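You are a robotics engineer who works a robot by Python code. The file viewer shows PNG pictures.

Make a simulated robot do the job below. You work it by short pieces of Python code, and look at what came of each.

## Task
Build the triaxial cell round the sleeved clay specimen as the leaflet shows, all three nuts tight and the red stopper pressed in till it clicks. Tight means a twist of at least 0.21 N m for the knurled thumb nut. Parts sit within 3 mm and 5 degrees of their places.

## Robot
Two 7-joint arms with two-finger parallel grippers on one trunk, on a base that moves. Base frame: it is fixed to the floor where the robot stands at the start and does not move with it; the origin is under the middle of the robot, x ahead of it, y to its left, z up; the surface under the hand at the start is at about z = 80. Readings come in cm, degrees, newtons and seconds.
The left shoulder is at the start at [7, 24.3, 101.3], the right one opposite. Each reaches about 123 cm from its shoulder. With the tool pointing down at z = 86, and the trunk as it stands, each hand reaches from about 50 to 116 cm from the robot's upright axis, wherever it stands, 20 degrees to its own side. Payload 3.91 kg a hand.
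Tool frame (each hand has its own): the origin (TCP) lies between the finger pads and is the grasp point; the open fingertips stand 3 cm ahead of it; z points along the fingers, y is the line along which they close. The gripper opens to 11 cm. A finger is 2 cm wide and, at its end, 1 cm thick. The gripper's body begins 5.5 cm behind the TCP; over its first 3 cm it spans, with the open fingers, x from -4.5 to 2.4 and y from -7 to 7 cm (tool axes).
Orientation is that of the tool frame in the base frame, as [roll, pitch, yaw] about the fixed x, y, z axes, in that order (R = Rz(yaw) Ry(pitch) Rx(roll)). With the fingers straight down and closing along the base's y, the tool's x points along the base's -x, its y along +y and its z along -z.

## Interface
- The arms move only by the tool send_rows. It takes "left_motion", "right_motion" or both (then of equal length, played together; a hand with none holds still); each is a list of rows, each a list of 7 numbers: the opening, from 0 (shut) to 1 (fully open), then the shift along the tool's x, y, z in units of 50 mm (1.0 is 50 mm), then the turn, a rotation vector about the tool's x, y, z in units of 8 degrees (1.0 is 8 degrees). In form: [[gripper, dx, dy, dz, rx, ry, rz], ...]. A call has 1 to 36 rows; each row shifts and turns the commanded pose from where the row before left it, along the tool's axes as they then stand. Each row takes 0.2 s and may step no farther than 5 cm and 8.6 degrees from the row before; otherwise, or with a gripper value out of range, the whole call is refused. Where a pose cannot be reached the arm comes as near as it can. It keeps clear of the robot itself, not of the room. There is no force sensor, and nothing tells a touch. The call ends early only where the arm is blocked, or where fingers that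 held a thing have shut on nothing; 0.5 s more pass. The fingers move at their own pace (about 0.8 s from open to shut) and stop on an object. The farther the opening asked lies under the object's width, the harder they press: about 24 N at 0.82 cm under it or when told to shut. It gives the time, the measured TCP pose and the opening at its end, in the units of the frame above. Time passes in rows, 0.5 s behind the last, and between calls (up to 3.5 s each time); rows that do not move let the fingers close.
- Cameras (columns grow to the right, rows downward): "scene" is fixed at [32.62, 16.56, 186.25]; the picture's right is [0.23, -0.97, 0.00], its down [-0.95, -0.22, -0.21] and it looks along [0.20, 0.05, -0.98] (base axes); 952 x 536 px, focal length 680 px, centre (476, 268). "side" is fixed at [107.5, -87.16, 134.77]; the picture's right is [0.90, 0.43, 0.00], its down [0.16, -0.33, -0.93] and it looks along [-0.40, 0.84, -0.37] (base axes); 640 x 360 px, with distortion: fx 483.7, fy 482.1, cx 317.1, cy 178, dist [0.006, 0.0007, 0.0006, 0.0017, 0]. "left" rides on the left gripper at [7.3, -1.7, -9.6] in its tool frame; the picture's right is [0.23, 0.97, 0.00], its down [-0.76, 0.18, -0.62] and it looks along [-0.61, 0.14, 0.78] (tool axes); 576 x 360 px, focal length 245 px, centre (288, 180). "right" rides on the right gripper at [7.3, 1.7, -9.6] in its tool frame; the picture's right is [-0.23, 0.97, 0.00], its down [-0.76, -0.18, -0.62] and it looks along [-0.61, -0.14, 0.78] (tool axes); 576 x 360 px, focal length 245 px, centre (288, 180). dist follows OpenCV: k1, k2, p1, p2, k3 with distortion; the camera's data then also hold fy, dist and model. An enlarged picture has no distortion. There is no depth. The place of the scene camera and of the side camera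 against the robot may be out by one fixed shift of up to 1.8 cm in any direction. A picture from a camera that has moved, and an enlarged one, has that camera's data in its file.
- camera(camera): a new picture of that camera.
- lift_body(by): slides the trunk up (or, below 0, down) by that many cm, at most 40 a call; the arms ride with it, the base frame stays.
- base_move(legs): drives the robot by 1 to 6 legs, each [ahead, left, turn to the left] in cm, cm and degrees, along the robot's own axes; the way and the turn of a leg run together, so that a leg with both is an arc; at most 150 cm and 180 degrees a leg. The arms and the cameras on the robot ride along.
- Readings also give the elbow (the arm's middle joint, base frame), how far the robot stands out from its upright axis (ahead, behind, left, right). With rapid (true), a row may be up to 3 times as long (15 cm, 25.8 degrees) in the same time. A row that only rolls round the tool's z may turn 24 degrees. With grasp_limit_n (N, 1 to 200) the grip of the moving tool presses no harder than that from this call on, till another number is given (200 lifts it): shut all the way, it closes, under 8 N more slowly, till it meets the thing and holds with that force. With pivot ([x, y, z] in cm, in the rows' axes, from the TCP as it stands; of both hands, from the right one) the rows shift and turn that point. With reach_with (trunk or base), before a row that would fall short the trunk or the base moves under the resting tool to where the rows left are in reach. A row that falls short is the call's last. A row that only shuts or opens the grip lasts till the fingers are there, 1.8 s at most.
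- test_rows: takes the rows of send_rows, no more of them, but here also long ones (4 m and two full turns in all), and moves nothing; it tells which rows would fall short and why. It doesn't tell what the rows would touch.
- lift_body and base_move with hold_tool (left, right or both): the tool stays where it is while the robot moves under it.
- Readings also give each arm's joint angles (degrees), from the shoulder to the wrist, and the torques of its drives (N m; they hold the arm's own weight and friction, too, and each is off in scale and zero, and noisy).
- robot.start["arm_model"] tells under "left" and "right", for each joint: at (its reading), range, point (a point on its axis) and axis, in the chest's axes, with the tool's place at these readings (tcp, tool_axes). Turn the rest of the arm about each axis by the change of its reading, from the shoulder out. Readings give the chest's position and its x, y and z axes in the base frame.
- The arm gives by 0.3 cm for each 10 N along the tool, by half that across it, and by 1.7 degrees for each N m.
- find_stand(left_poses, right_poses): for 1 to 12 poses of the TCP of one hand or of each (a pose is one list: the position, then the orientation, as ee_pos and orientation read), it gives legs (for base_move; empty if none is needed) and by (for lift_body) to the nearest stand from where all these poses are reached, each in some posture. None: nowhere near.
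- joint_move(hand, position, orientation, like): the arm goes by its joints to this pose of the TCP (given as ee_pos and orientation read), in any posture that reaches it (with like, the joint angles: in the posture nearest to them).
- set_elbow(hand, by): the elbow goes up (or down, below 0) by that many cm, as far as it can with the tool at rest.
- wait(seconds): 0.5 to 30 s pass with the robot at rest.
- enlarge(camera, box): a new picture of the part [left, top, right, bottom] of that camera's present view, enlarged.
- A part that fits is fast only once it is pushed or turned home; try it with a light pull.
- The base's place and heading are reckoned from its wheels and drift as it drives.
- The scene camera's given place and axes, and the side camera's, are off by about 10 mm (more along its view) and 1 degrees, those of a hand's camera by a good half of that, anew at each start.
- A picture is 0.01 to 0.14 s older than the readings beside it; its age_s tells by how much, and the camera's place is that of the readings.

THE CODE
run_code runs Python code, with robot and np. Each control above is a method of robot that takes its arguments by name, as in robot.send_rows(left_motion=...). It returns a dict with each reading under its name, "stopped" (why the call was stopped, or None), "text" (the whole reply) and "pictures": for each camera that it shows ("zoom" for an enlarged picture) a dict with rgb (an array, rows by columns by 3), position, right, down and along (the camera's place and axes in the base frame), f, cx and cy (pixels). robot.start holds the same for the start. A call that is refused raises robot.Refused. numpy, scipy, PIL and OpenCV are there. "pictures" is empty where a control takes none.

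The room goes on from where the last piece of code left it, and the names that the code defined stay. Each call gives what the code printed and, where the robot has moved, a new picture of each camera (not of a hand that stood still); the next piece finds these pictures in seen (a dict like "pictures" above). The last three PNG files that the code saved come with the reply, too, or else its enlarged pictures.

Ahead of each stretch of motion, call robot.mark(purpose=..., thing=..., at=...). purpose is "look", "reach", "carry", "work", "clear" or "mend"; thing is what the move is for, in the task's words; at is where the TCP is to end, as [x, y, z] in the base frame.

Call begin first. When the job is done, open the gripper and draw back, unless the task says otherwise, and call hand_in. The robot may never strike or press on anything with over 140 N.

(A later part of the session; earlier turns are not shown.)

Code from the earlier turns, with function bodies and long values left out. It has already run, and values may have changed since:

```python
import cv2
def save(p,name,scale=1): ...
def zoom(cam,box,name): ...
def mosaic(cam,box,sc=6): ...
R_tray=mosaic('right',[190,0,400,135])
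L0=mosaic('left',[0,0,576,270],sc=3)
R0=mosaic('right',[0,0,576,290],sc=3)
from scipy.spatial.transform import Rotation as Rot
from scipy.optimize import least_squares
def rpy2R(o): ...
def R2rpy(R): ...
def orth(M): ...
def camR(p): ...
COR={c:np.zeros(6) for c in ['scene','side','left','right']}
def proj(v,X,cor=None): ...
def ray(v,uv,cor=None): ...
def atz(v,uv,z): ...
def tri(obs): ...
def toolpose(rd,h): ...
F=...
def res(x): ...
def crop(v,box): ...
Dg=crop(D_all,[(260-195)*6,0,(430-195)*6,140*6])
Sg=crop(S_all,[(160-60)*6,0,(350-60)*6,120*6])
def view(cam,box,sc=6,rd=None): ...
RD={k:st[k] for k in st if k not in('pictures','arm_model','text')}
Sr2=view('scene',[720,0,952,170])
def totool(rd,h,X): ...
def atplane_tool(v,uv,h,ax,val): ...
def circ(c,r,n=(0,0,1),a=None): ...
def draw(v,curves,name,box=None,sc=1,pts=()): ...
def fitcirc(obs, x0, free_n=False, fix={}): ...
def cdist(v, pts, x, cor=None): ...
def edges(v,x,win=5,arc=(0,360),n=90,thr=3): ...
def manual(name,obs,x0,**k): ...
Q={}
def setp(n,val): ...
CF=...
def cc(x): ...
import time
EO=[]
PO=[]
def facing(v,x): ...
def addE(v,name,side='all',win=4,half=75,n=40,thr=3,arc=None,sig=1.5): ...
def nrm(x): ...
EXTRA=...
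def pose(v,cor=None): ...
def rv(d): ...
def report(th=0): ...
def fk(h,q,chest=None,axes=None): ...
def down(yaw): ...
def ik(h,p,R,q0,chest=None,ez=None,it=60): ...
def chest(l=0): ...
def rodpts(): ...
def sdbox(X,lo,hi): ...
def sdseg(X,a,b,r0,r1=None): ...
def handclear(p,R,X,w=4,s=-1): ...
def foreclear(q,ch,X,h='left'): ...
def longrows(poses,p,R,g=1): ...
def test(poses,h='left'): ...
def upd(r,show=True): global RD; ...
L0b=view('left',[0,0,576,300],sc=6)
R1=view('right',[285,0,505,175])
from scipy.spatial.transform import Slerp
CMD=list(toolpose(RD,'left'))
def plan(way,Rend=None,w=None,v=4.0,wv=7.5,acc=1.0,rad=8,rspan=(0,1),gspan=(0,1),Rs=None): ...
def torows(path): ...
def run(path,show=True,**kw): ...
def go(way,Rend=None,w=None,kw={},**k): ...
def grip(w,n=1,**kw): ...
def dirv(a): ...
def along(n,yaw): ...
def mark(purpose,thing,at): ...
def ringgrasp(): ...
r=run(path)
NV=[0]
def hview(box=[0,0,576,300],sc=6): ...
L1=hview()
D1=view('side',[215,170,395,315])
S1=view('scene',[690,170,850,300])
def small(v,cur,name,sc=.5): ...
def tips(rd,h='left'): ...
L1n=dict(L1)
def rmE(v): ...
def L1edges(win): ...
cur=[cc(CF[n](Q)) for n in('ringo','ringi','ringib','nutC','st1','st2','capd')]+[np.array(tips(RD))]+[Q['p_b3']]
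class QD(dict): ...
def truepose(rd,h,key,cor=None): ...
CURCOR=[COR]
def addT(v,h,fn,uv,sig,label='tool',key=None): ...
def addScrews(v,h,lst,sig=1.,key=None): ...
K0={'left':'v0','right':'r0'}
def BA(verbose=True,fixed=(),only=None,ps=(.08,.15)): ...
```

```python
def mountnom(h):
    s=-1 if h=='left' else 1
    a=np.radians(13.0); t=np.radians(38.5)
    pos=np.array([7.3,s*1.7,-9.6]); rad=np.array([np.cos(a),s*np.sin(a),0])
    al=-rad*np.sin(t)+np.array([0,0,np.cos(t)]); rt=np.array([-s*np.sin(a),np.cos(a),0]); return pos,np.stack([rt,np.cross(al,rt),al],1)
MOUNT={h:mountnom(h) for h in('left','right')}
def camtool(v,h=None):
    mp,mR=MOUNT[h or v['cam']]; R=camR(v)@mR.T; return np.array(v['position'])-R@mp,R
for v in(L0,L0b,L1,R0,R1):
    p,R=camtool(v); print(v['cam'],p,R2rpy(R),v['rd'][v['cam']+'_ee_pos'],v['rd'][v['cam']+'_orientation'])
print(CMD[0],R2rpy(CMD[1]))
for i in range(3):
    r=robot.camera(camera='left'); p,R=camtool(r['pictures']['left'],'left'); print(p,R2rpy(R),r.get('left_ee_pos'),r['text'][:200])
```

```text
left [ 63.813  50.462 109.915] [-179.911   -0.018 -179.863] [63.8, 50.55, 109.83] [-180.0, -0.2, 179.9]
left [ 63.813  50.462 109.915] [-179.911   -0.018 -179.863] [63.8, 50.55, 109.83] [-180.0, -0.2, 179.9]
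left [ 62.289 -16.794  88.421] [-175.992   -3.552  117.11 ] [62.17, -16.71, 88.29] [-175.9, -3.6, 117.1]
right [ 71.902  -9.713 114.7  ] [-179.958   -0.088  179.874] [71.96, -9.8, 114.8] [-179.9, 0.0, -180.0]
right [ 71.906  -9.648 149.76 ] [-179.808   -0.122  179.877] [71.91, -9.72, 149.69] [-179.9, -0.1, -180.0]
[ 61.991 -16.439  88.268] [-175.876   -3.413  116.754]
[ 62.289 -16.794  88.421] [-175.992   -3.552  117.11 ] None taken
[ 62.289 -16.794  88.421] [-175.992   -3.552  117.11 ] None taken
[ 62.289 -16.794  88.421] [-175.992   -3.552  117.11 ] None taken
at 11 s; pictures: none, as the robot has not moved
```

```python
def fuse(v,others=()):
    h=v['cam']; rd=v['rd']
    if not rd.get('fused_'+h):
        p1,R1_=toolpose(rd,h); p2,R2_=camtool(v)
        p=(p1+p2)/2; R=orth(R1_+R2_)
        rd[h+'_ee_pos']=p; rd[h+'_orientation']=R2rpy(R); rd['fused_'+h]=True
    p,R=toolpose(rd,h); mp,mR=MOUNT[h]
    for o in (v,)+tuple(others):
        o['rd'][h+'_ee_pos']=p; o['rd'][h+'_orientation']=R2rpy(R); o['rd']['fused_'+h]=True
        if o['cam']==h: o['p0']=p+R@mp; o['R0']=R@mR
fuse(L0,(L0b,Sg,Dg)); fuse(R0,(R_tray,Sr2,Dg)); fuse(L1,(S1,D1))
RD.update(L1['rd'])
def hview(box=[0,0,576,300],sc=6):
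    v=view('left',box,sc)
    if 'key' not in RD:
        NV[0]+=1; v['rd']['key']='v%d'%NV[0]
    v['key']=v['rd']['key']; fuse(v); RD.update(v['rd']); return v
RD['key']='v1'
BA(['B','ring','ringr','tip','scr','p_b1','nutC'],ps=(.05,.1)); report(1.)
def cur_pose():
    if 'key' not in RD:
        v=dict(robot.camera(camera='left')['pictures']['left']); v['cam']='left'; NV[0]+=1; RD['key']='v%d'%NV[0]; v['rd']=RD; fuse(v)
    return truepose(RD,'left',RD['key'])
def sync():
    p,R=cur_pose(); print('sync',p-CMD[0],Rot.from_matrix(R@CMD[1].T).as_rotvec(degrees=True)); CMD[0],CMD[1]=p,R
sync()
pg,Rg,n=ringgrasp(); print(pg)
r=go([pg],Rg,acc=.5)
p,R=cur_pose(); print(p-CMD[0])
L2=hview([200,20,540,280]); D2=view('side',[230,215,335,300])
cur=[cc(CF[n](Q)) for n in('ringo','ringi','ringib','nutC')]+[np.array(tips(RD))]
small(L2,cur,'a.png'); draw(D2,cur,'b.png',sc=2)
```

```text
BA 7.0 s cost 75.63898120202515
scene [-0.163  1.806  0.042 -0.743 -0.215 -1.277]
side [-0.73   0.261  0.648  0.051  0.351  0.166]
left [-0.245 -0.383 -0.749  0.151  0.108  0.392]
right [-0.284  0.39   1.287  0.164  0.183 -0.21 ]
v1 [ 0.019 -0.015  0.023  0.054  0.048 -0.091]
v0 [ 0.     0.008 -0.019  0.085 -0.032  0.024]
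r0 [-0.016  0.006 -0.003 -0.01   0.008  0.038]
B [48.907 48.246]
ring [ 66.152 -13.869  81.847   0.092  -0.02 ]
ringr [5.689 4.91 ]
nutC [ 59.49  -20.865  82.539]
p_b1 [79.596  3.961 80.853]
tip [0.932 1.1   6.35  0.1  ]
scr [ 2.33   2.522  4.586 -6.432]
E side None ringob 28 0.41 1.36
E side None ringib 36 0.52 2.07
E scene None basetop 39 0.05 1.01
E left v1 ringo 13 0.67 1.69
E left v1 ringib 12 -1.28 2.24
P scene None b1 [ 0.4 -2. ]
P right r0 tool [-0.8  2.2]
P left v1 tool [-5.7 -1.1]
P left v1 tool [2.3 0.1]
sync [ 0.257 -0.327  0.11 ] [0.231 0.06  0.256]
[ 61.681 -16.315  84.722]
t 12.9 stopped None | pos [61.42, -16.22, 84.66] [-175.8, -3.1, 116.5] w 2.48
   q [69.6, 11.9, -101.6, 95.3, 72.7, -78.0, 23.6] elbow [57.14, 31.85, 117.07] tau [49.62, -3.15, 19.92, 3.26, 0.01, 0.07, 0.16] chest [1.44, -0.25, 136.27]
   rows 6 err [-0.261  0.095 -0.062] [-0.286 -0.13  -0.25 ]
[-0.169  0.022 -0.065]
at 13 s; pictures: scene, left, side, a.png, b.png
```

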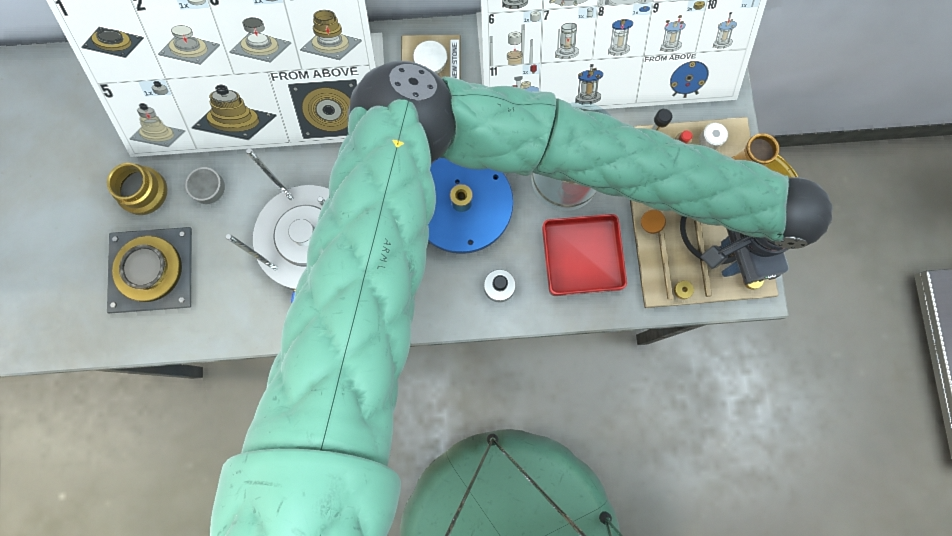

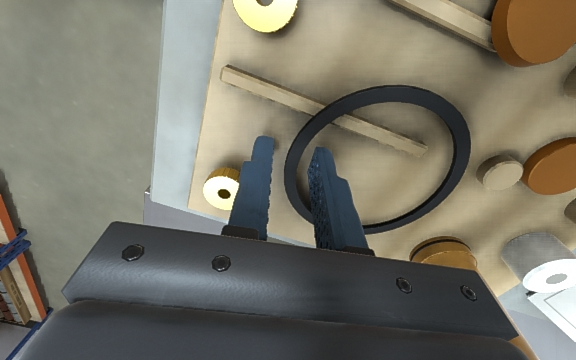

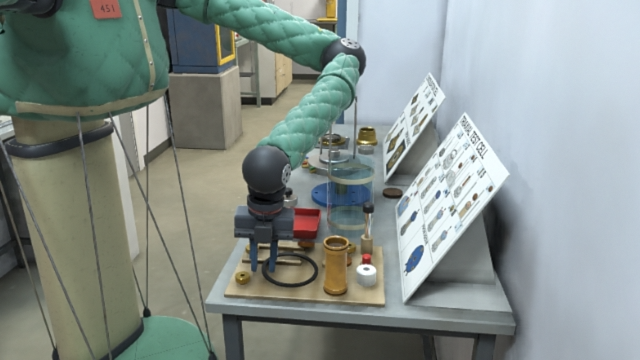

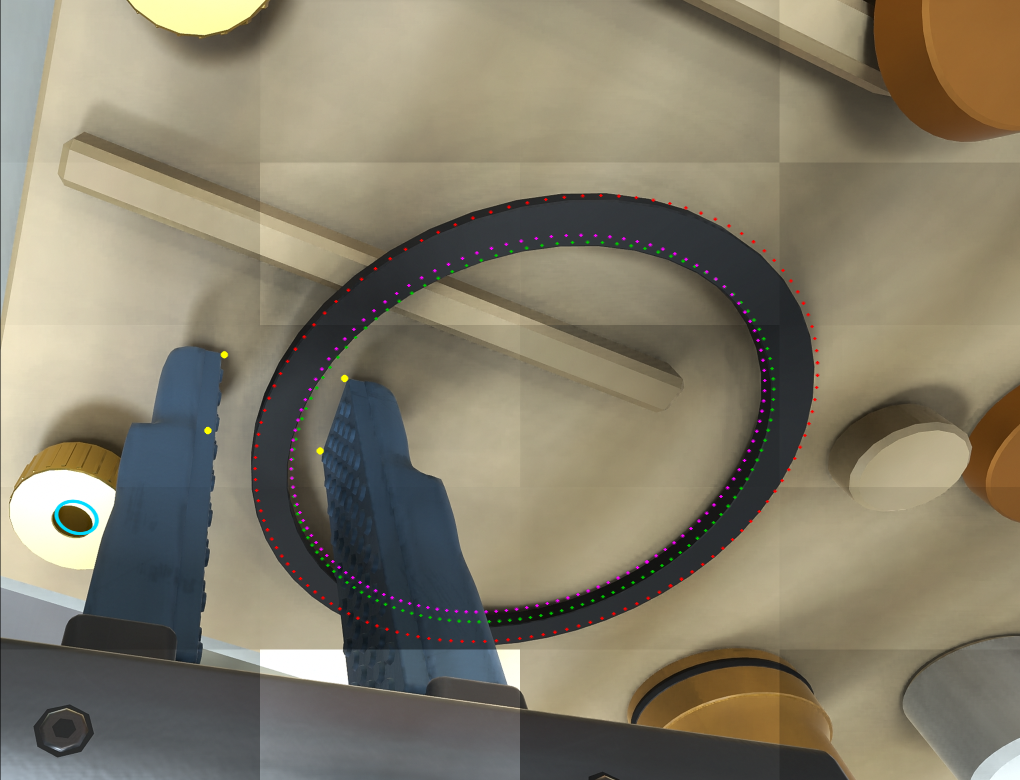

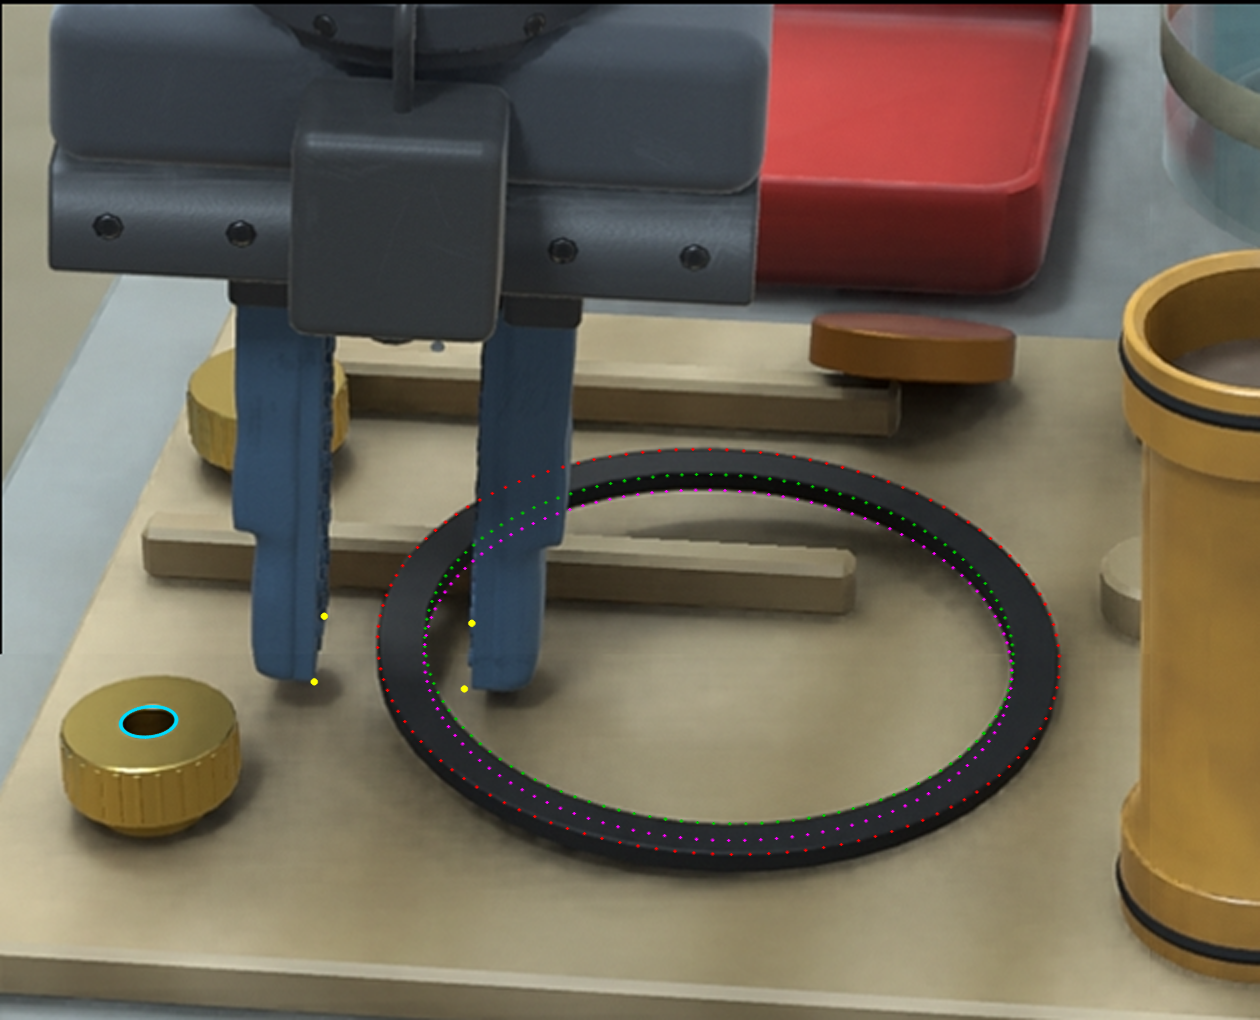

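```python
COR[L2['key']]=np.zeros(6)
def L2edges(win):
    rmE(L2)
    addE(L2,'ringo',arc=(-60,60),win=win,sig=2); addE(L2,'ringo',arc=(215,260),win=win,n=15,sig=2); addE(L2,'ringib',arc=(-50,50),win=win,sig=2); addE(L2,'ringi',arc=(95,180),win=win,n=20,sig=2); addE(L2,'ringob',arc=(95,170),win=win,n=20,sig=2)
    addE(L2,'nutC',win=win,sig=2)
addScrews(D2,'left',[(-1,-2,(53.8,113)),(-1,-1,(120.5,116.3)),(-1,1,(281.3,124.8)),(-1,2,(347,128.3))],1.,L2['key'])
L2edges(14); BA(['x'],only=[L2['key']],ps=(.05,.1)); L2edges(4)
p,R=cur_pose(); print('true-cmd',p-CMD[0],'ring in tool',(Q['ring'][:3]-p)@R)
r=grip(0,grasp_limit_n=16)
mark('carry','sealing ring',[44.7,45,87])
r=go([CMD[0]+[0,0,5]],down(117),acc=.6)
L3=hview([250,50,510,260]); D3=view('side',[230,195,335,290])
save(L3,'a.png',.6); save(D3,'b.png',2)
```

```text
BA 0.4 s cost 218.24593621152883
v2 [ 0.03   0.101 -0.078 -0.039 -0.124 -0.093]
true-cmd [-0.139  0.123 -0.142] ring in tool [-0.12   5.344  2.354]
t 14.1 stopped None | pos [61.48, -16.35, 84.72] [-176.1, -3.4, 116.5] w 0.73
   q [69.6, 11.8, -101.7, 95.4, 72.5, -78.2, 23.9] elbow [57.05, 31.54, 117.09] tau [49.78, -5.18, 19.23, 3.12, 0.11, -0.1, -0.01] chest [1.45, -0.25, 136.27]
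   rows 1 err [-0.201 -0.035 -0.002] [ 0.117 -0.263 -0.267]
t 15.5 stopped None | pos [61.42, -16.17, 89.5] [-179.9, 0.3, 117.0] w 0.8
   q [73.0, 13.2, -101.1, 101.0, 69.9, -78.7, 28.4] elbow [57.69, 33.01, 119.84] tau [49.07, -3.44, 19.69, 3.21, -0.08, 0.0, 0.1] chest [1.48, -0.26, 136.23]
   rows 6 err [-0.261  0.145 -0.222] [-0.313 -0.047 -0.   ]
at 15 s; pictures: scene, left, side, a.png, b.png
```

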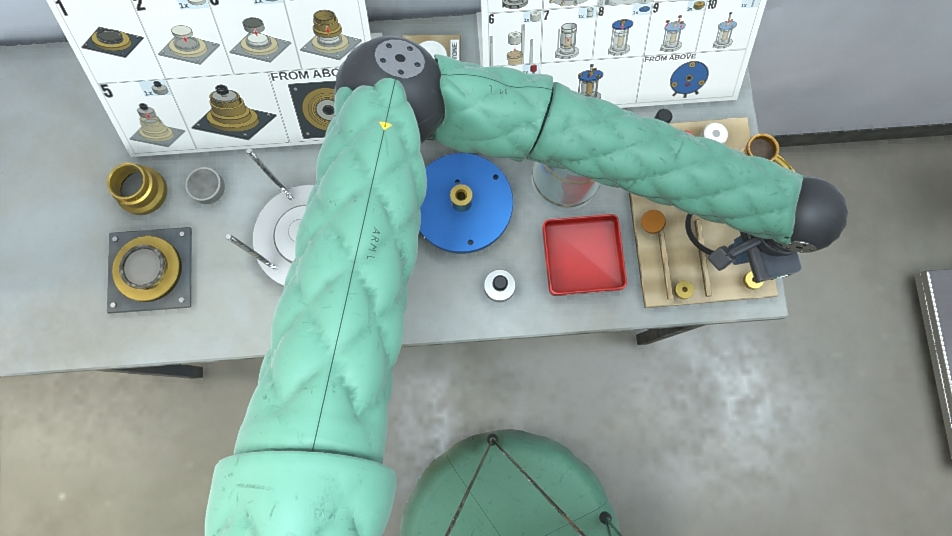

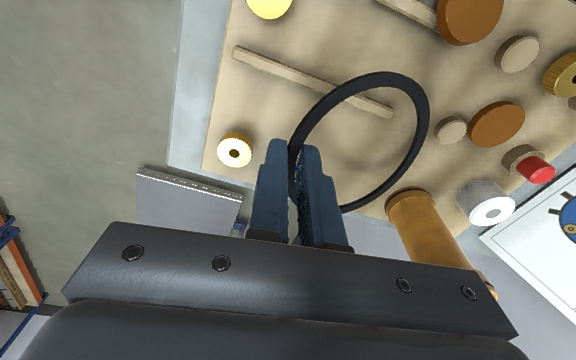

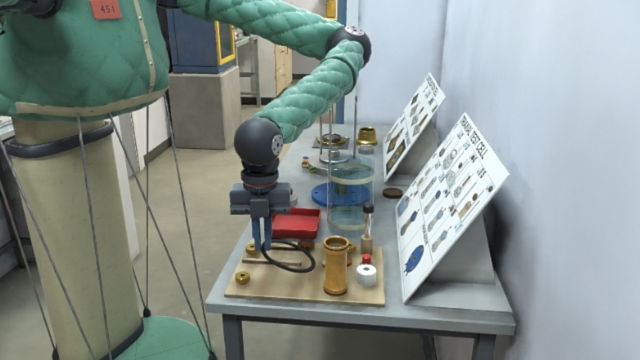

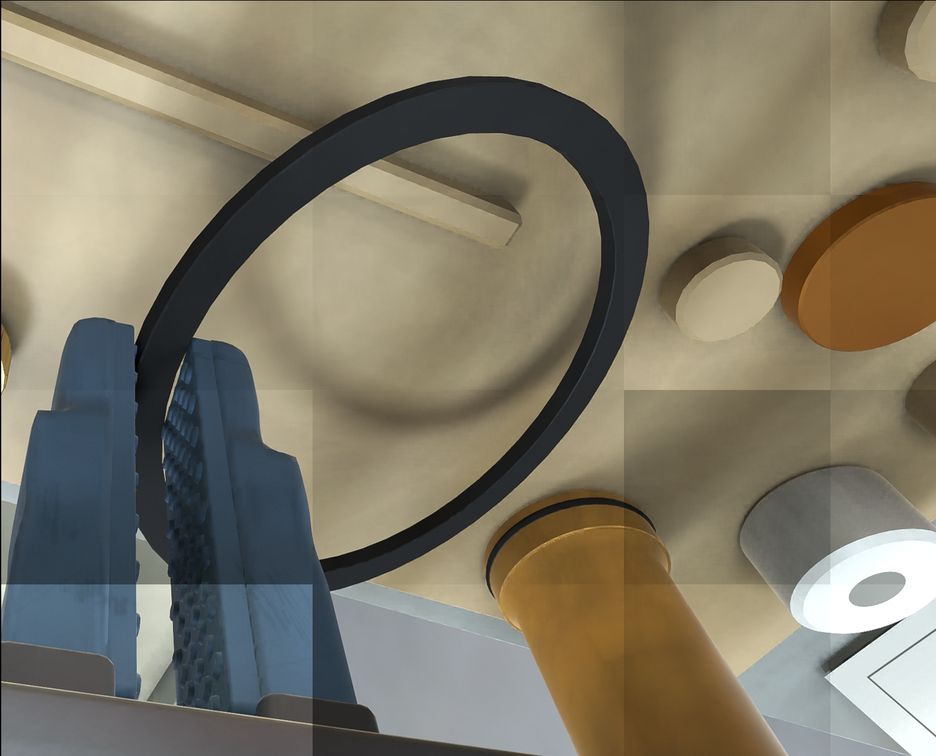

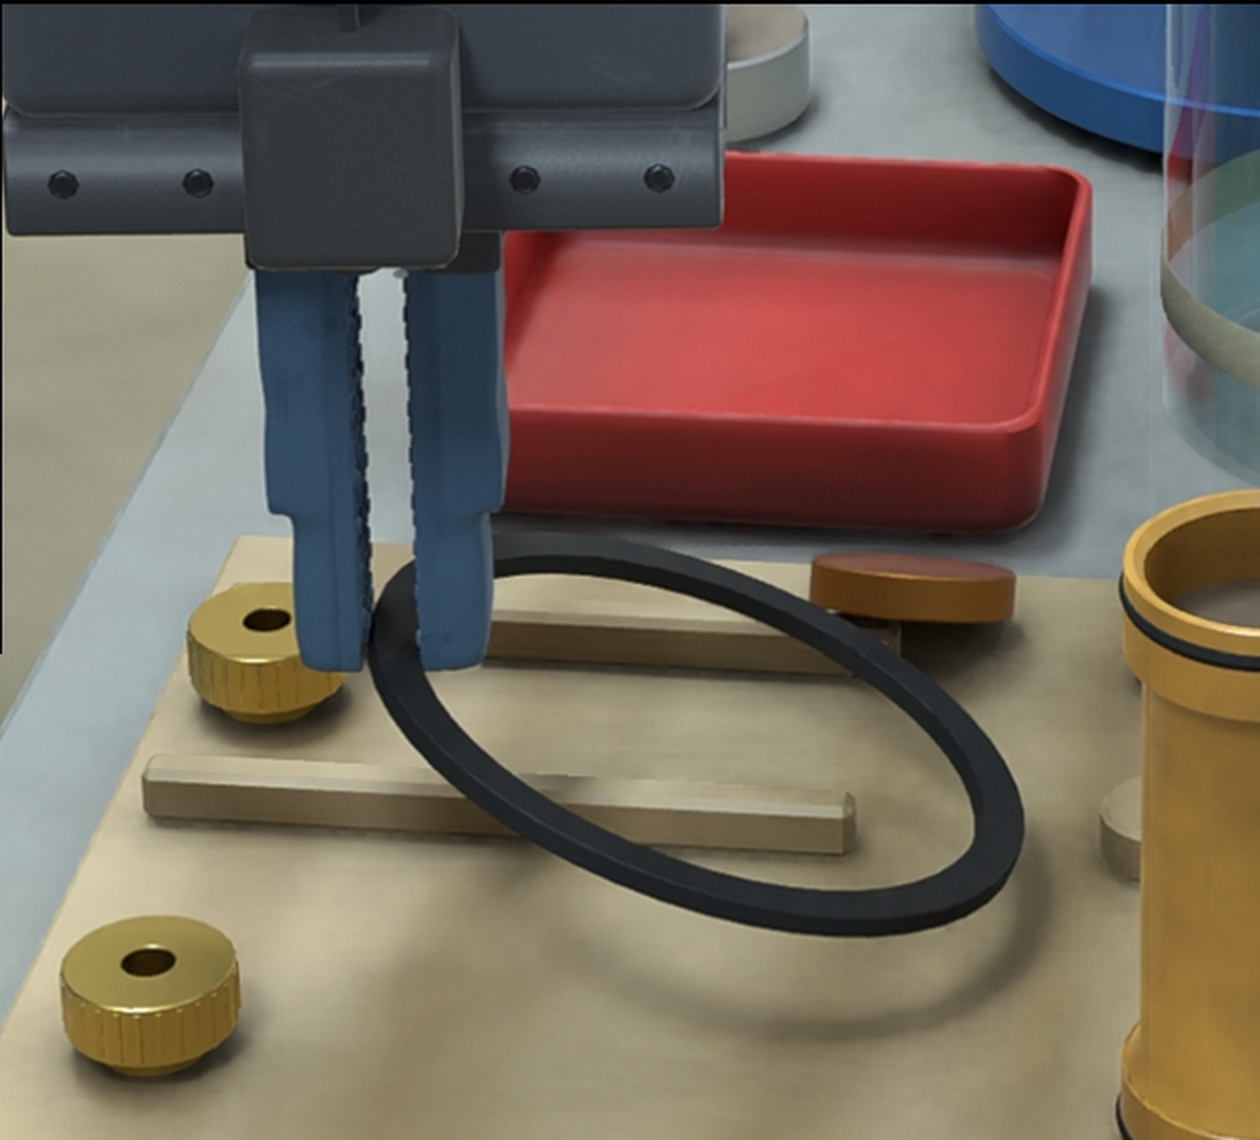

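```python
L3b=hview([250,50,510,260]); D3b=view('side',[230,195,335,290])
save(L3b,'a.png',.6); save(D3b,'b.png',2)
x,e=fitcirc([(L3,np.array([(495,82),(649,230),(560,468),(400,570),(250,205),(600,125)])/.6),(D3,np.array([(550,532),(800,604),(1024,825),(830,920),(550,850),(375,635)])/2)],[66,-14,85,5.69,.35,.18],free_n=True); print(x,e)
print(robot.camera(camera='side').keys())
```

```text
[ 66.094 -14.095  84.949   5.681   0.287   0.208] 8.053379219955076
dict_keys(['stopped', 'text', 'taken', 'pictures'])
at 15 s; pictures: a.png, b.png
```

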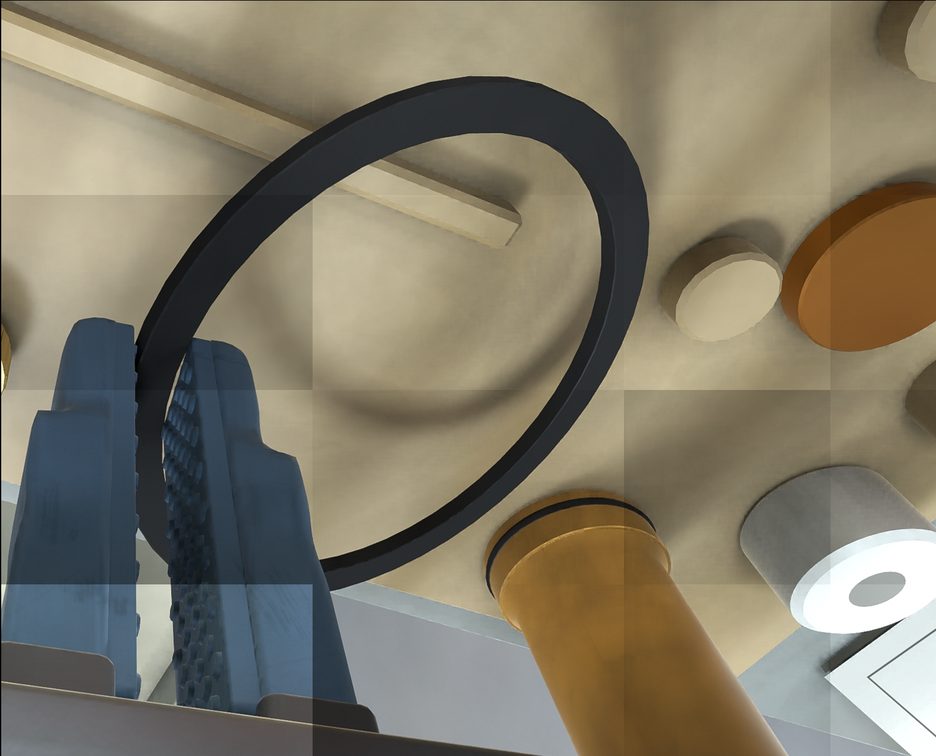

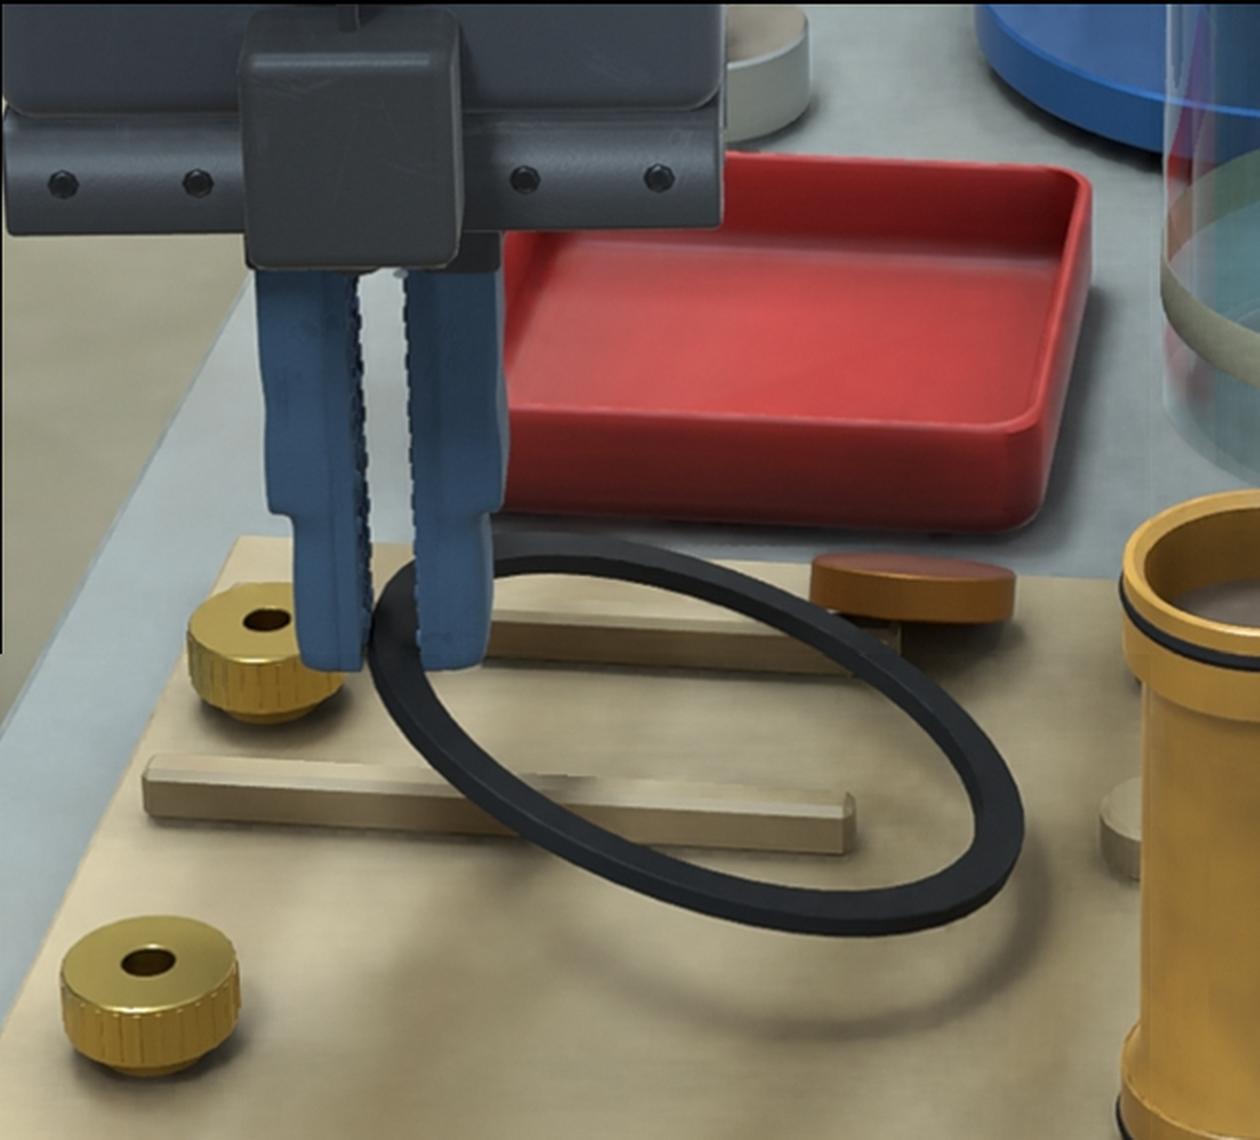

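```python
r=robot.wait(seconds=1); upd(r)
L3c=hview([250,50,510,260]); D3c=view('side',[230,195,335,290])
save(L3c,'a.png',.6); save(D3c,'b.png',2)
```

```text
t 16.5 stopped None | pos [61.41, -16.18, 89.55] [-179.8, 0.2, 117.0] w 0.8
   q [73.0, 13.2, -101.0, 101.0, 69.9, -78.7, 28.4] elbow [57.88, 32.96, 120.18] tau [48.57, -3.77, 18.94, 2.45, 0.04, 0.13, 0.14] chest [1.49, -0.26, 136.23]
at 16 s; pictures: scene, side, a.png, b.png
```

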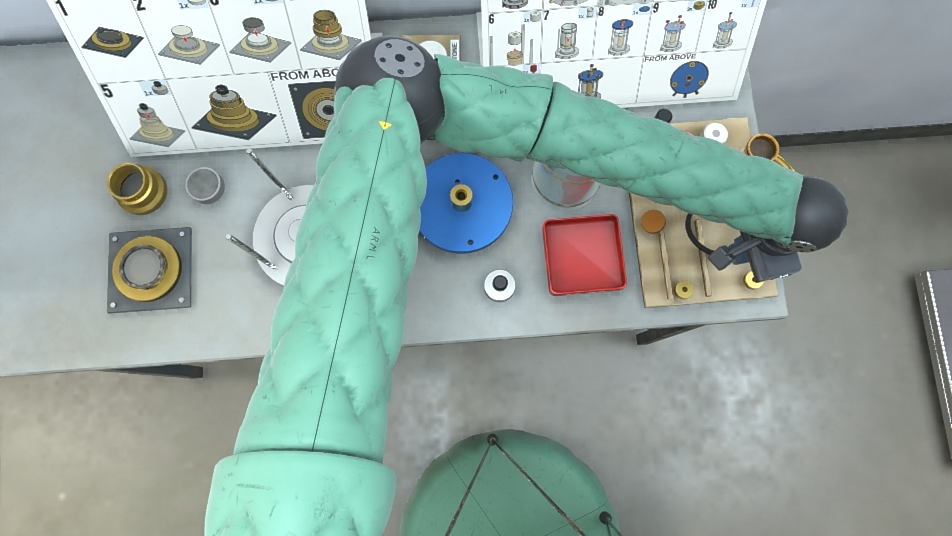

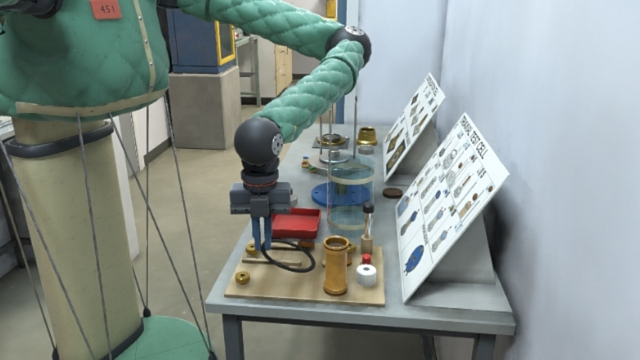

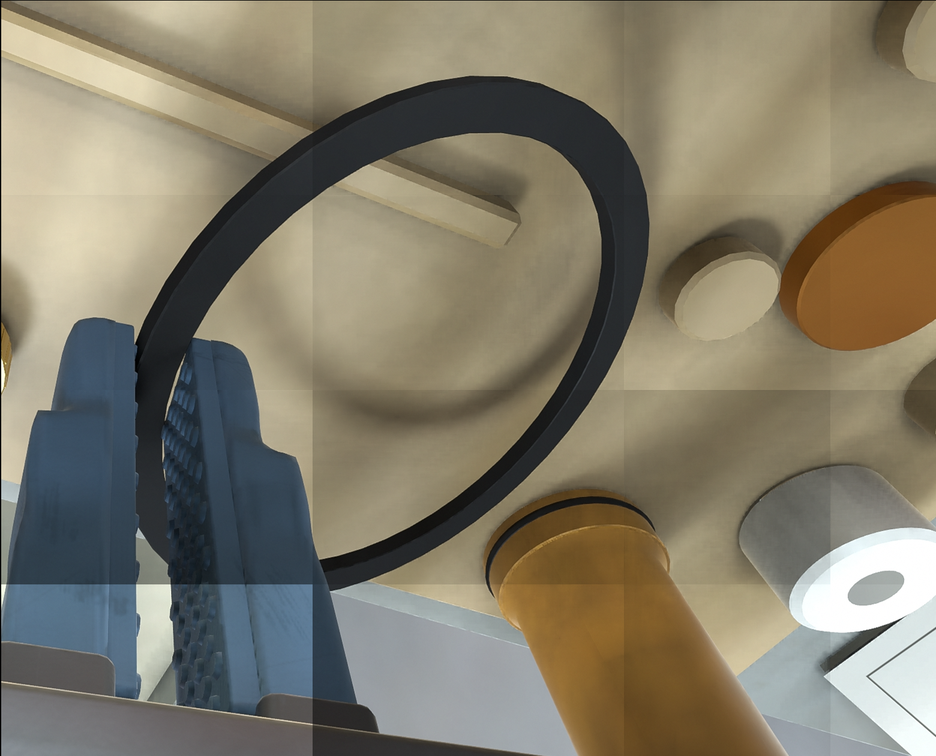

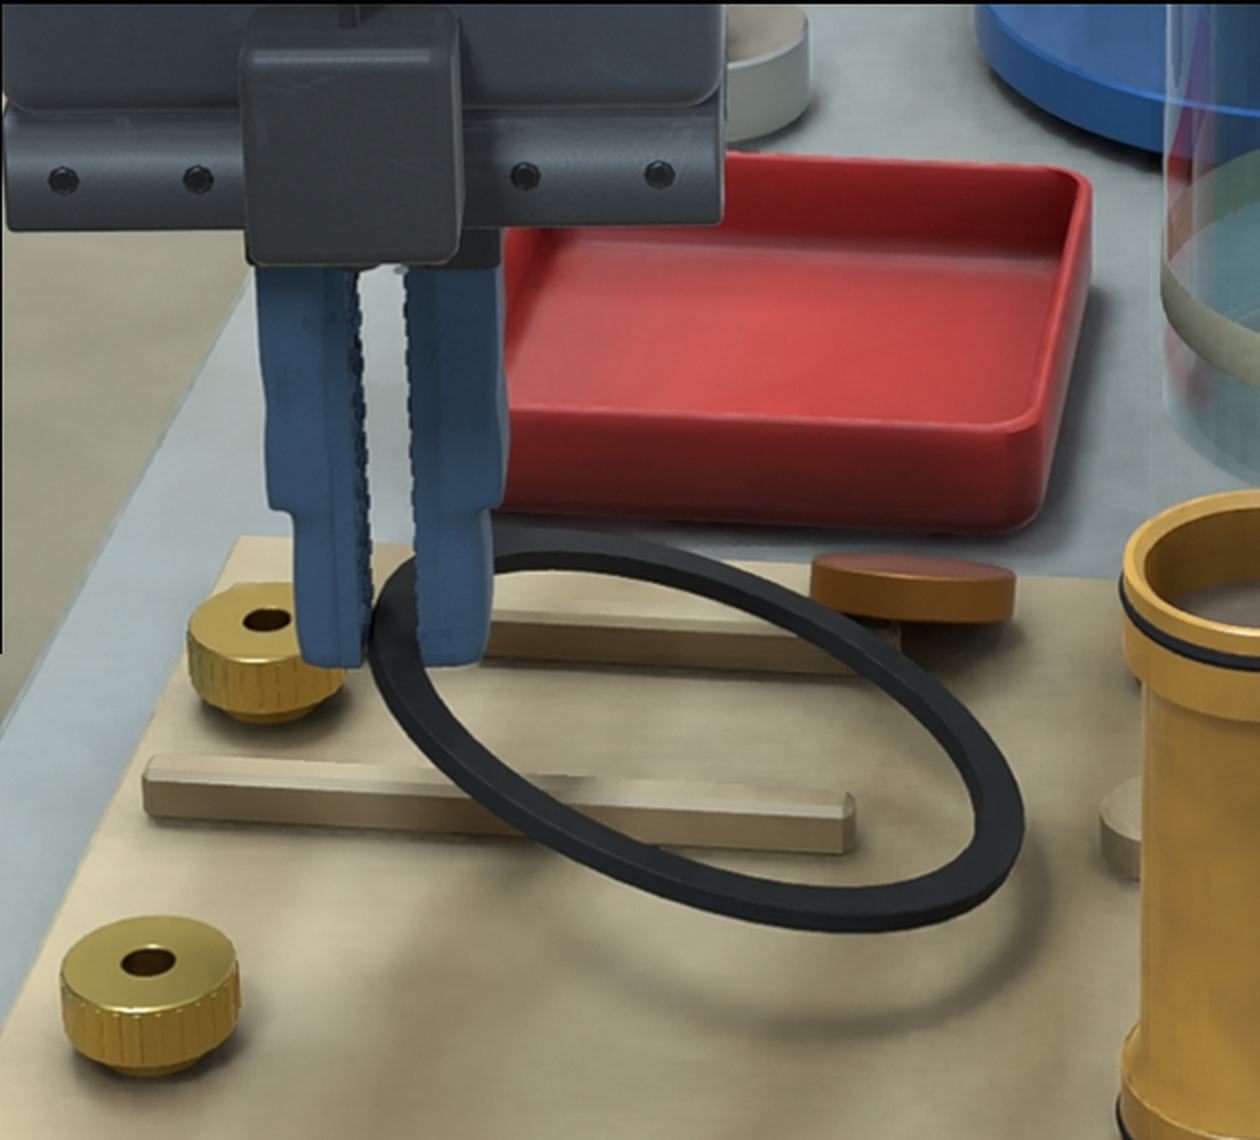

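```python
def fitobj(specs,x0,wins=(12,4),free=(0,1,2,3,4),prior=None,show=None,thr=3,verbose=True):
    # object: x=[cx,cy,cz,nx,ny]; specs: (view, height along axis, radius, side|arc, half, sigma)
    x=np.array(x0,float); free=list(free)
    def cx(x,h,r): return np.r_[x[:3]+h*nrm(x[3:]),r,x[3:5]]
    for win in wins:
        obs=[]
        for sp in specs:
            v,h,r,side=sp[:4]; half=sp[4] if len(sp)>4 else 70; sig=sp[5] if len(sp)>5 else 1.
            c=cx(x,h,r); a=facing(v,c)
            arc={'all':(0,355),'near':(a-half,a+half),'far':(a+180-half,a+180+half)}[side] if isinstance(side,str) else side
            w_=win if v['cam']=='left' else max(3,int(win*.4))
            pts=edges(v,c,w_,arc,40,thr)
            if len(pts)>3: obs.append((v,pts,h,r,sig))
        def res(y):
            z=x.copy(); z[free]=y
            r_=[cdist(v,pts,cx(z,h,r))/sig for v,pts,h,r,sig in obs]
            if prior is not None: r_.append((z-np.array(x0))/np.array(prior))
            return np.concatenate(r_)
        s=least_squares(res,x[free],loss='soft_l1',f_scale=1.); s=least_squares(res,s.x,loss='cauchy',f_scale=1.5); x[free]=s.x
    if verbose: print('fit',x,[(v['cam'],len(pts),round(float(np.median(cdist(v,pts,cx(x,h,r)))),1),round(float(np.median(np.abs(cdist(v,pts,cx(x,h,r))))),1)) for v,pts,h,r,sig in obs])
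    global LASTOBS,LASTCUR
    LASTOBS=obs; LASTCUR=[cc(cx(x,h,r)) for h,r in sorted(set((sp[1],sp[2]) for sp in specs))]
    return x
def showfit(v,name,sc=1,extra=(),box=None):
    pts=[p for o in LASTOBS if o[0] is v for p in o[1]]
    if sc<1:
        q=dict(v); q['rgb']=cv2.resize(v['rgb'],None,fx=sc,fy=sc,interpolation=cv2.INTER_AREA); q['f']=v['f']*sc; q['cx']=v['cx']*sc; q['cy']=v['cy']*sc
        draw(q,LASTCUR+list(extra),name,pts=[(np.array(p)+.5)*sc-.5 for p in pts])
    else: draw(v,LASTCUR+list(extra),name,sc=sc,pts=pts,box=box)
def ringspecs(v): return [(v,0,5.69,'far'),(v,-.33,5.69,'near'),(v,0,4.91,'near'),(v,-.33,4.91,'far')]
x=fitobj(ringspecs(L3c),[66.09,-14.1,85.1,.287,.208],wins=(25,10,4))
showfit(L3c,'a.png',.7); showfit(D3c,'b.png',2)
p,R=cur_pose(); ringT=((x[:3]-p)@R,nrm(x[3:])@R); print(ringT,np.degrees(np.arccos(-ringT[1][2])))
BA(['B','spigtop','basetop','p_rod1','p_rod2','p_rod3'],ps=(.06,.12))
```

```text
fit [ 65.93  -13.987  85.08    0.312   0.214] [('left', 33, 0.7, 0.7), ('left', 28, -0.2, 0.4), ('left', 37, -0.0, 0.2), ('left', 34, -0.8, 0.8)]
(array([-0.09 ,  4.983,  4.446]), array([ 0.042,  0.348, -0.937])) 20.527051985037
BA 4.6 s cost 97.60181879262889
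scene [-0.135  1.77  -0.004 -0.774 -0.22  -1.292]
side [-0.728  0.221  0.621  0.034  0.339  0.175]
left [-0.251 -0.364 -0.737  0.227  0.134  0.38 ]
right [-0.285  0.399  1.29   0.19   0.18  -0.211]
v1 [ 0.009 -0.043  0.052  0.032  0.042 -0.081]
v0 [-0.007 -0.002 -0.019  0.064 -0.049  0.021]
r0 [-0.015 -0.014  0.02  -0.015  0.012  0.06 ]
v2 [ 0.018  0.069 -0.052  0.022 -0.006 -0.039]
B [48.881 48.234]
basetop [82.384  8.387]
spigtop [83.8    4.543]
p_rod1 [ 54.262  52.409 102.966]
p_rod2 [ 50.401  41.616 102.966]
p_rod3 [ 42.858  51.367 102.965]
at 16 s; pictures: a.png, b.png
```

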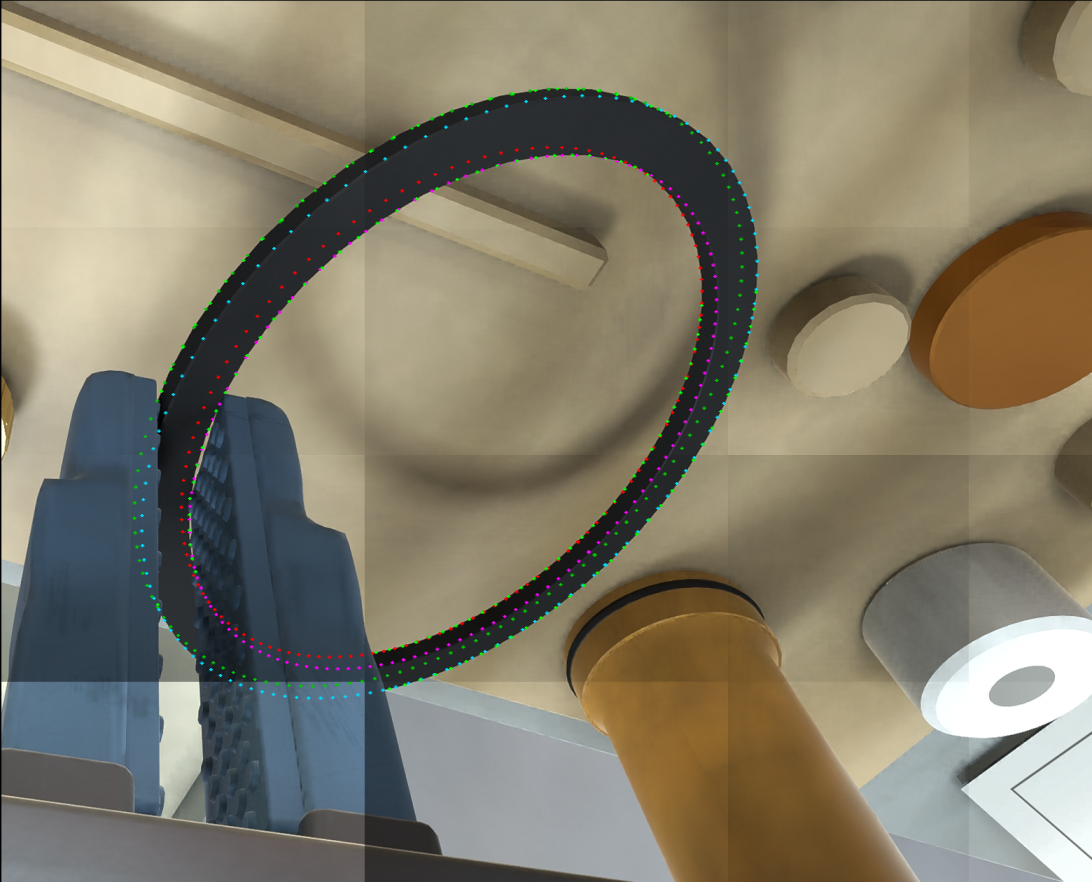

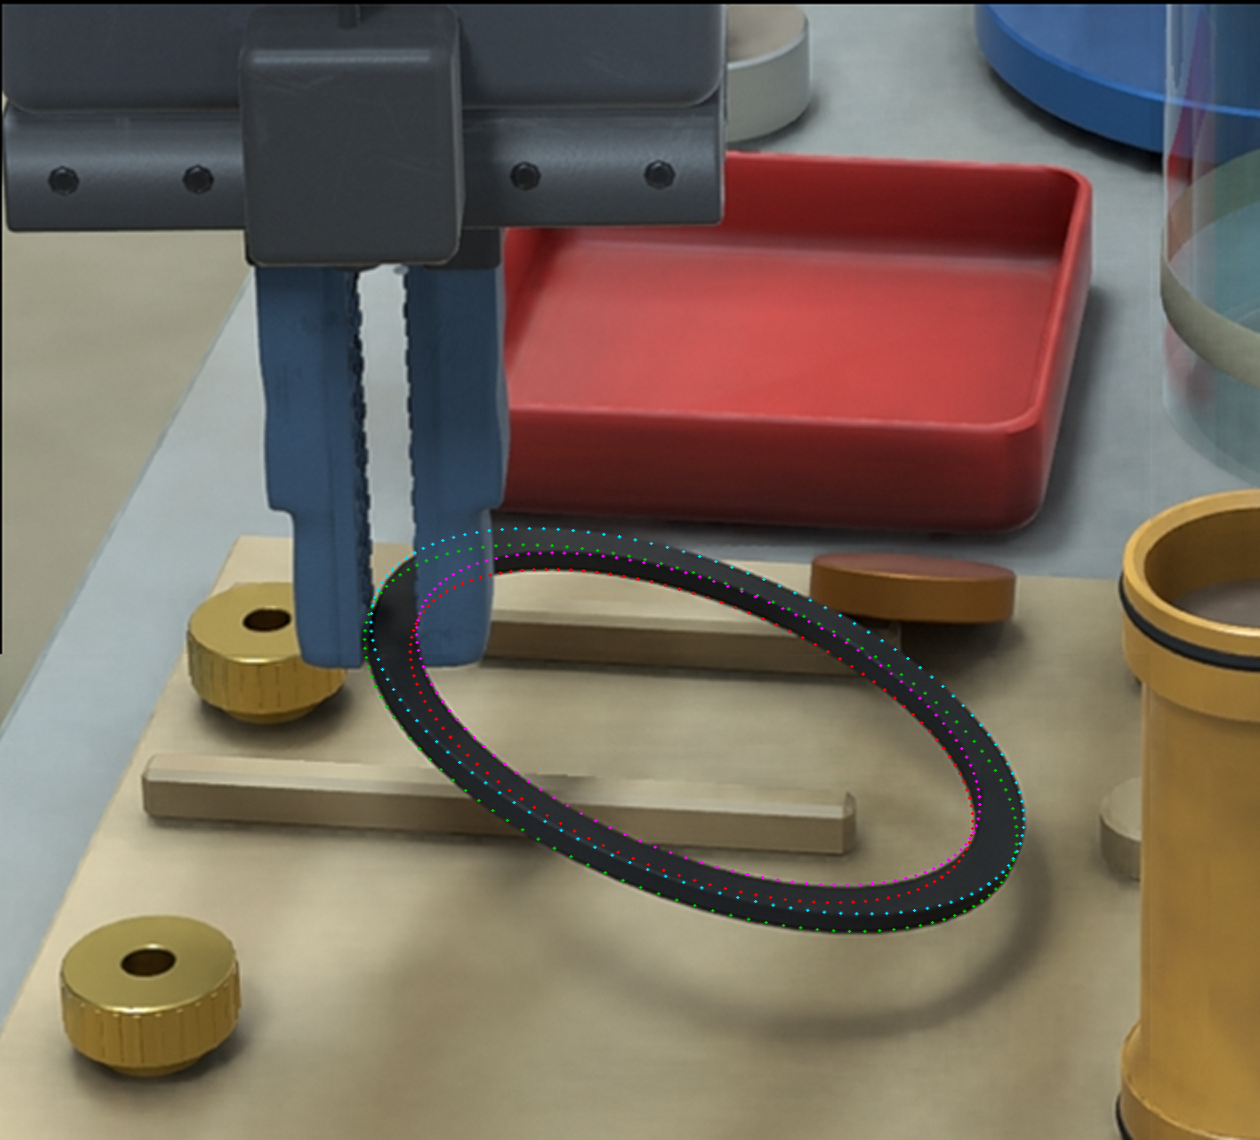

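```python
def alignR(nT,nW,yaw):
    R=down(yaw); a=R@nT; nW=np.array(nW,float)/np.linalg.norm(nW); c=np.cross(a,nW); s=np.linalg.norm(c)
    return (rv(c/s*np.degrees(np.arctan2(s,a@nW))) if s>1e-9 else np.eye(3))@R
def objpose(T,c,nW,yaw):
    R=alignR(T[1],nW,yaw); return np.array(c,float)-R@T[0],R
def tiltn(t,az): return dirv(az)*np.sin(np.radians(t))+np.array([0,0,np.cos(np.radians(t))])
Bc=Q['B']; X=rodpts()
pA,RA=objpose(ringT,[*Bc,107.3],tiltn(20,37.8),127.8)
pB,RB=objpose(ringT,[*Bc,84.2],tiltn(5,37.8),127.8)
print(pA,pB)
q=RD['left_joint angles']
for s in np.linspace(0,1,20): q,el,e=ik('left',CMD[0]*(1-s)+pA*s+np.array([8,0,0])*np.sin(np.pi*s),RA,q,chest())
sl=Slerp([0,1],Rot.from_matrix([RA,RB]))
for s in np.linspace(0,1,9):
    p=pA*(1-s)+pB*s; R=sl(s).as_matrix(); q,el,e=ik('left',p,R,q,chest())
    print(round(s,2),{k:round(float(v)-.4,1) for k,v in handclear(p,R,X,1).items()},np.round(q),round(foreclear(q,chest(),X)-.4,1),(p+R@ringT[0])[:2]-Bc)
test([((59,-12,106),down(120)),((55,32,112),down(125)),(pA,RA),(pB,RB)])
sync()
mark('carry','sealing ring',pB)
r=go([(59.5,-13,107),(55,33,112.5),pA],RA,rad=[14,12],v=3.6,acc=.7)
L4=hview([100,0,576,280]); D4=view('side',[295,50,385,185]); S4=view('scene',[180,110,390,315])
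cur=[cc(CF[n](Q)) for n in('basetop','spigtop','pedtop')]+[np.array([Q['p_rod%d'%i] for i in(1,2,3)])]
small(L4,cur,'a.png'); draw(D4,cur,'b.png',sc=1.5); draw(S4,cur,'c.png')
```

```text
[ 44.929  45.151 111.713] [44.182 44.529 87.165]
0.0 {'body': 14.2, 'box': 13.7, 'fing': 7.2, 'cam': 18.3, 'brk': 19.9, 'wrist': 16.5} [ 88.  94. -96. 140.  84. -87.  -6.] 23.2 [0. 0.]
0.12 {'body': 11.3, 'box': 10.7, 'fing': 5.3, 'cam': 15.3, 'brk': 17.0, 'wrist': 13.7} [ 86.  94. -98. 141.  78. -84.  -5.] 20.4 [0.016 0.012]
0.25 {'body': 8.5, 'box': 7.8, 'fing': 4.6, 'cam': 12.5, 'brk': 14.2, 'wrist': 10.9} [  84.   93. -101.  141.   73.  -81.   -3.] 17.5 [0.028 0.021]
0.38 {'body': 5.8, 'box': 4.9, 'fing': 4.6, 'cam': 9.9, 'brk': 11.5, 'wrist': 8.3} [  81.   92. -103.  140.   67.  -78.   -1.] 14.7 [0.035 0.027]
0.5 {'body': 3.7, 'box': 2.5, 'fing': 4.6, 'cam': 7.6, 'brk': 9.0, 'wrist': 6.1} [  79.   91. -106.  140.   61.  -75.    2.] 12.0 [0.038 0.029]
0.62 {'body': 3.0, 'box': 2.0, 'fing': 4.6, 'cam': 5.8, 'brk': 7.1, 'wrist': 4.3} [  77.   89. -108.  139.   55.  -73.    5.] 9.5 [0.036 0.027]
0.75 {'body': 2.9, 'box': 2.2, 'fing': 4.6, 'cam': 5.2, 'brk': 6.0, 'wrist': 3.6} [  74.   87. -110.  138.   49.  -71.    8.] 7.4 [0.029 0.022]
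0.88 {'body': 2.9, 'box': 2.5, 'fing': 4.6, 'cam': 5.5, 'brk': 6.2, 'wrist': 3.9} [  72.   85. -112.  136.   43.  -69.   12.] 5.6 [0.017 0.013]
1.0 {'body': 2.9, 'box': 2.8, 'fing': 4.6, 'cam': 6.0, 'brk': 6.7, 'wrist': 4.2} [  70.   83. -114.  135.   38.  -68.   16.] 4.1 [ 0. -0.]
every row is in reach
sync [-0.225  0.163 -0.181] [-0.293  0.049  0.07 ]
t 23.0 stopped None | pos [44.89, 45.1, 111.74] [179.2, -2.2, 126.6] w 0.8
   q [82.2, 92.6, -90.0, 140.4, 82.8, -86.8, -5.2] elbow [8.16, 78.54, 136.15] tau [18.41, 3.75, 16.55, -0.53, 0.1, -0.01, 0.28] chest [1.05, 0.3, 136.29]
   rows 27 err [-0.039 -0.051  0.027] [ 0.205 -0.377 -0.402]
at 23 s; pictures: scene, right, left, side, a.png, b.png, c.png
```

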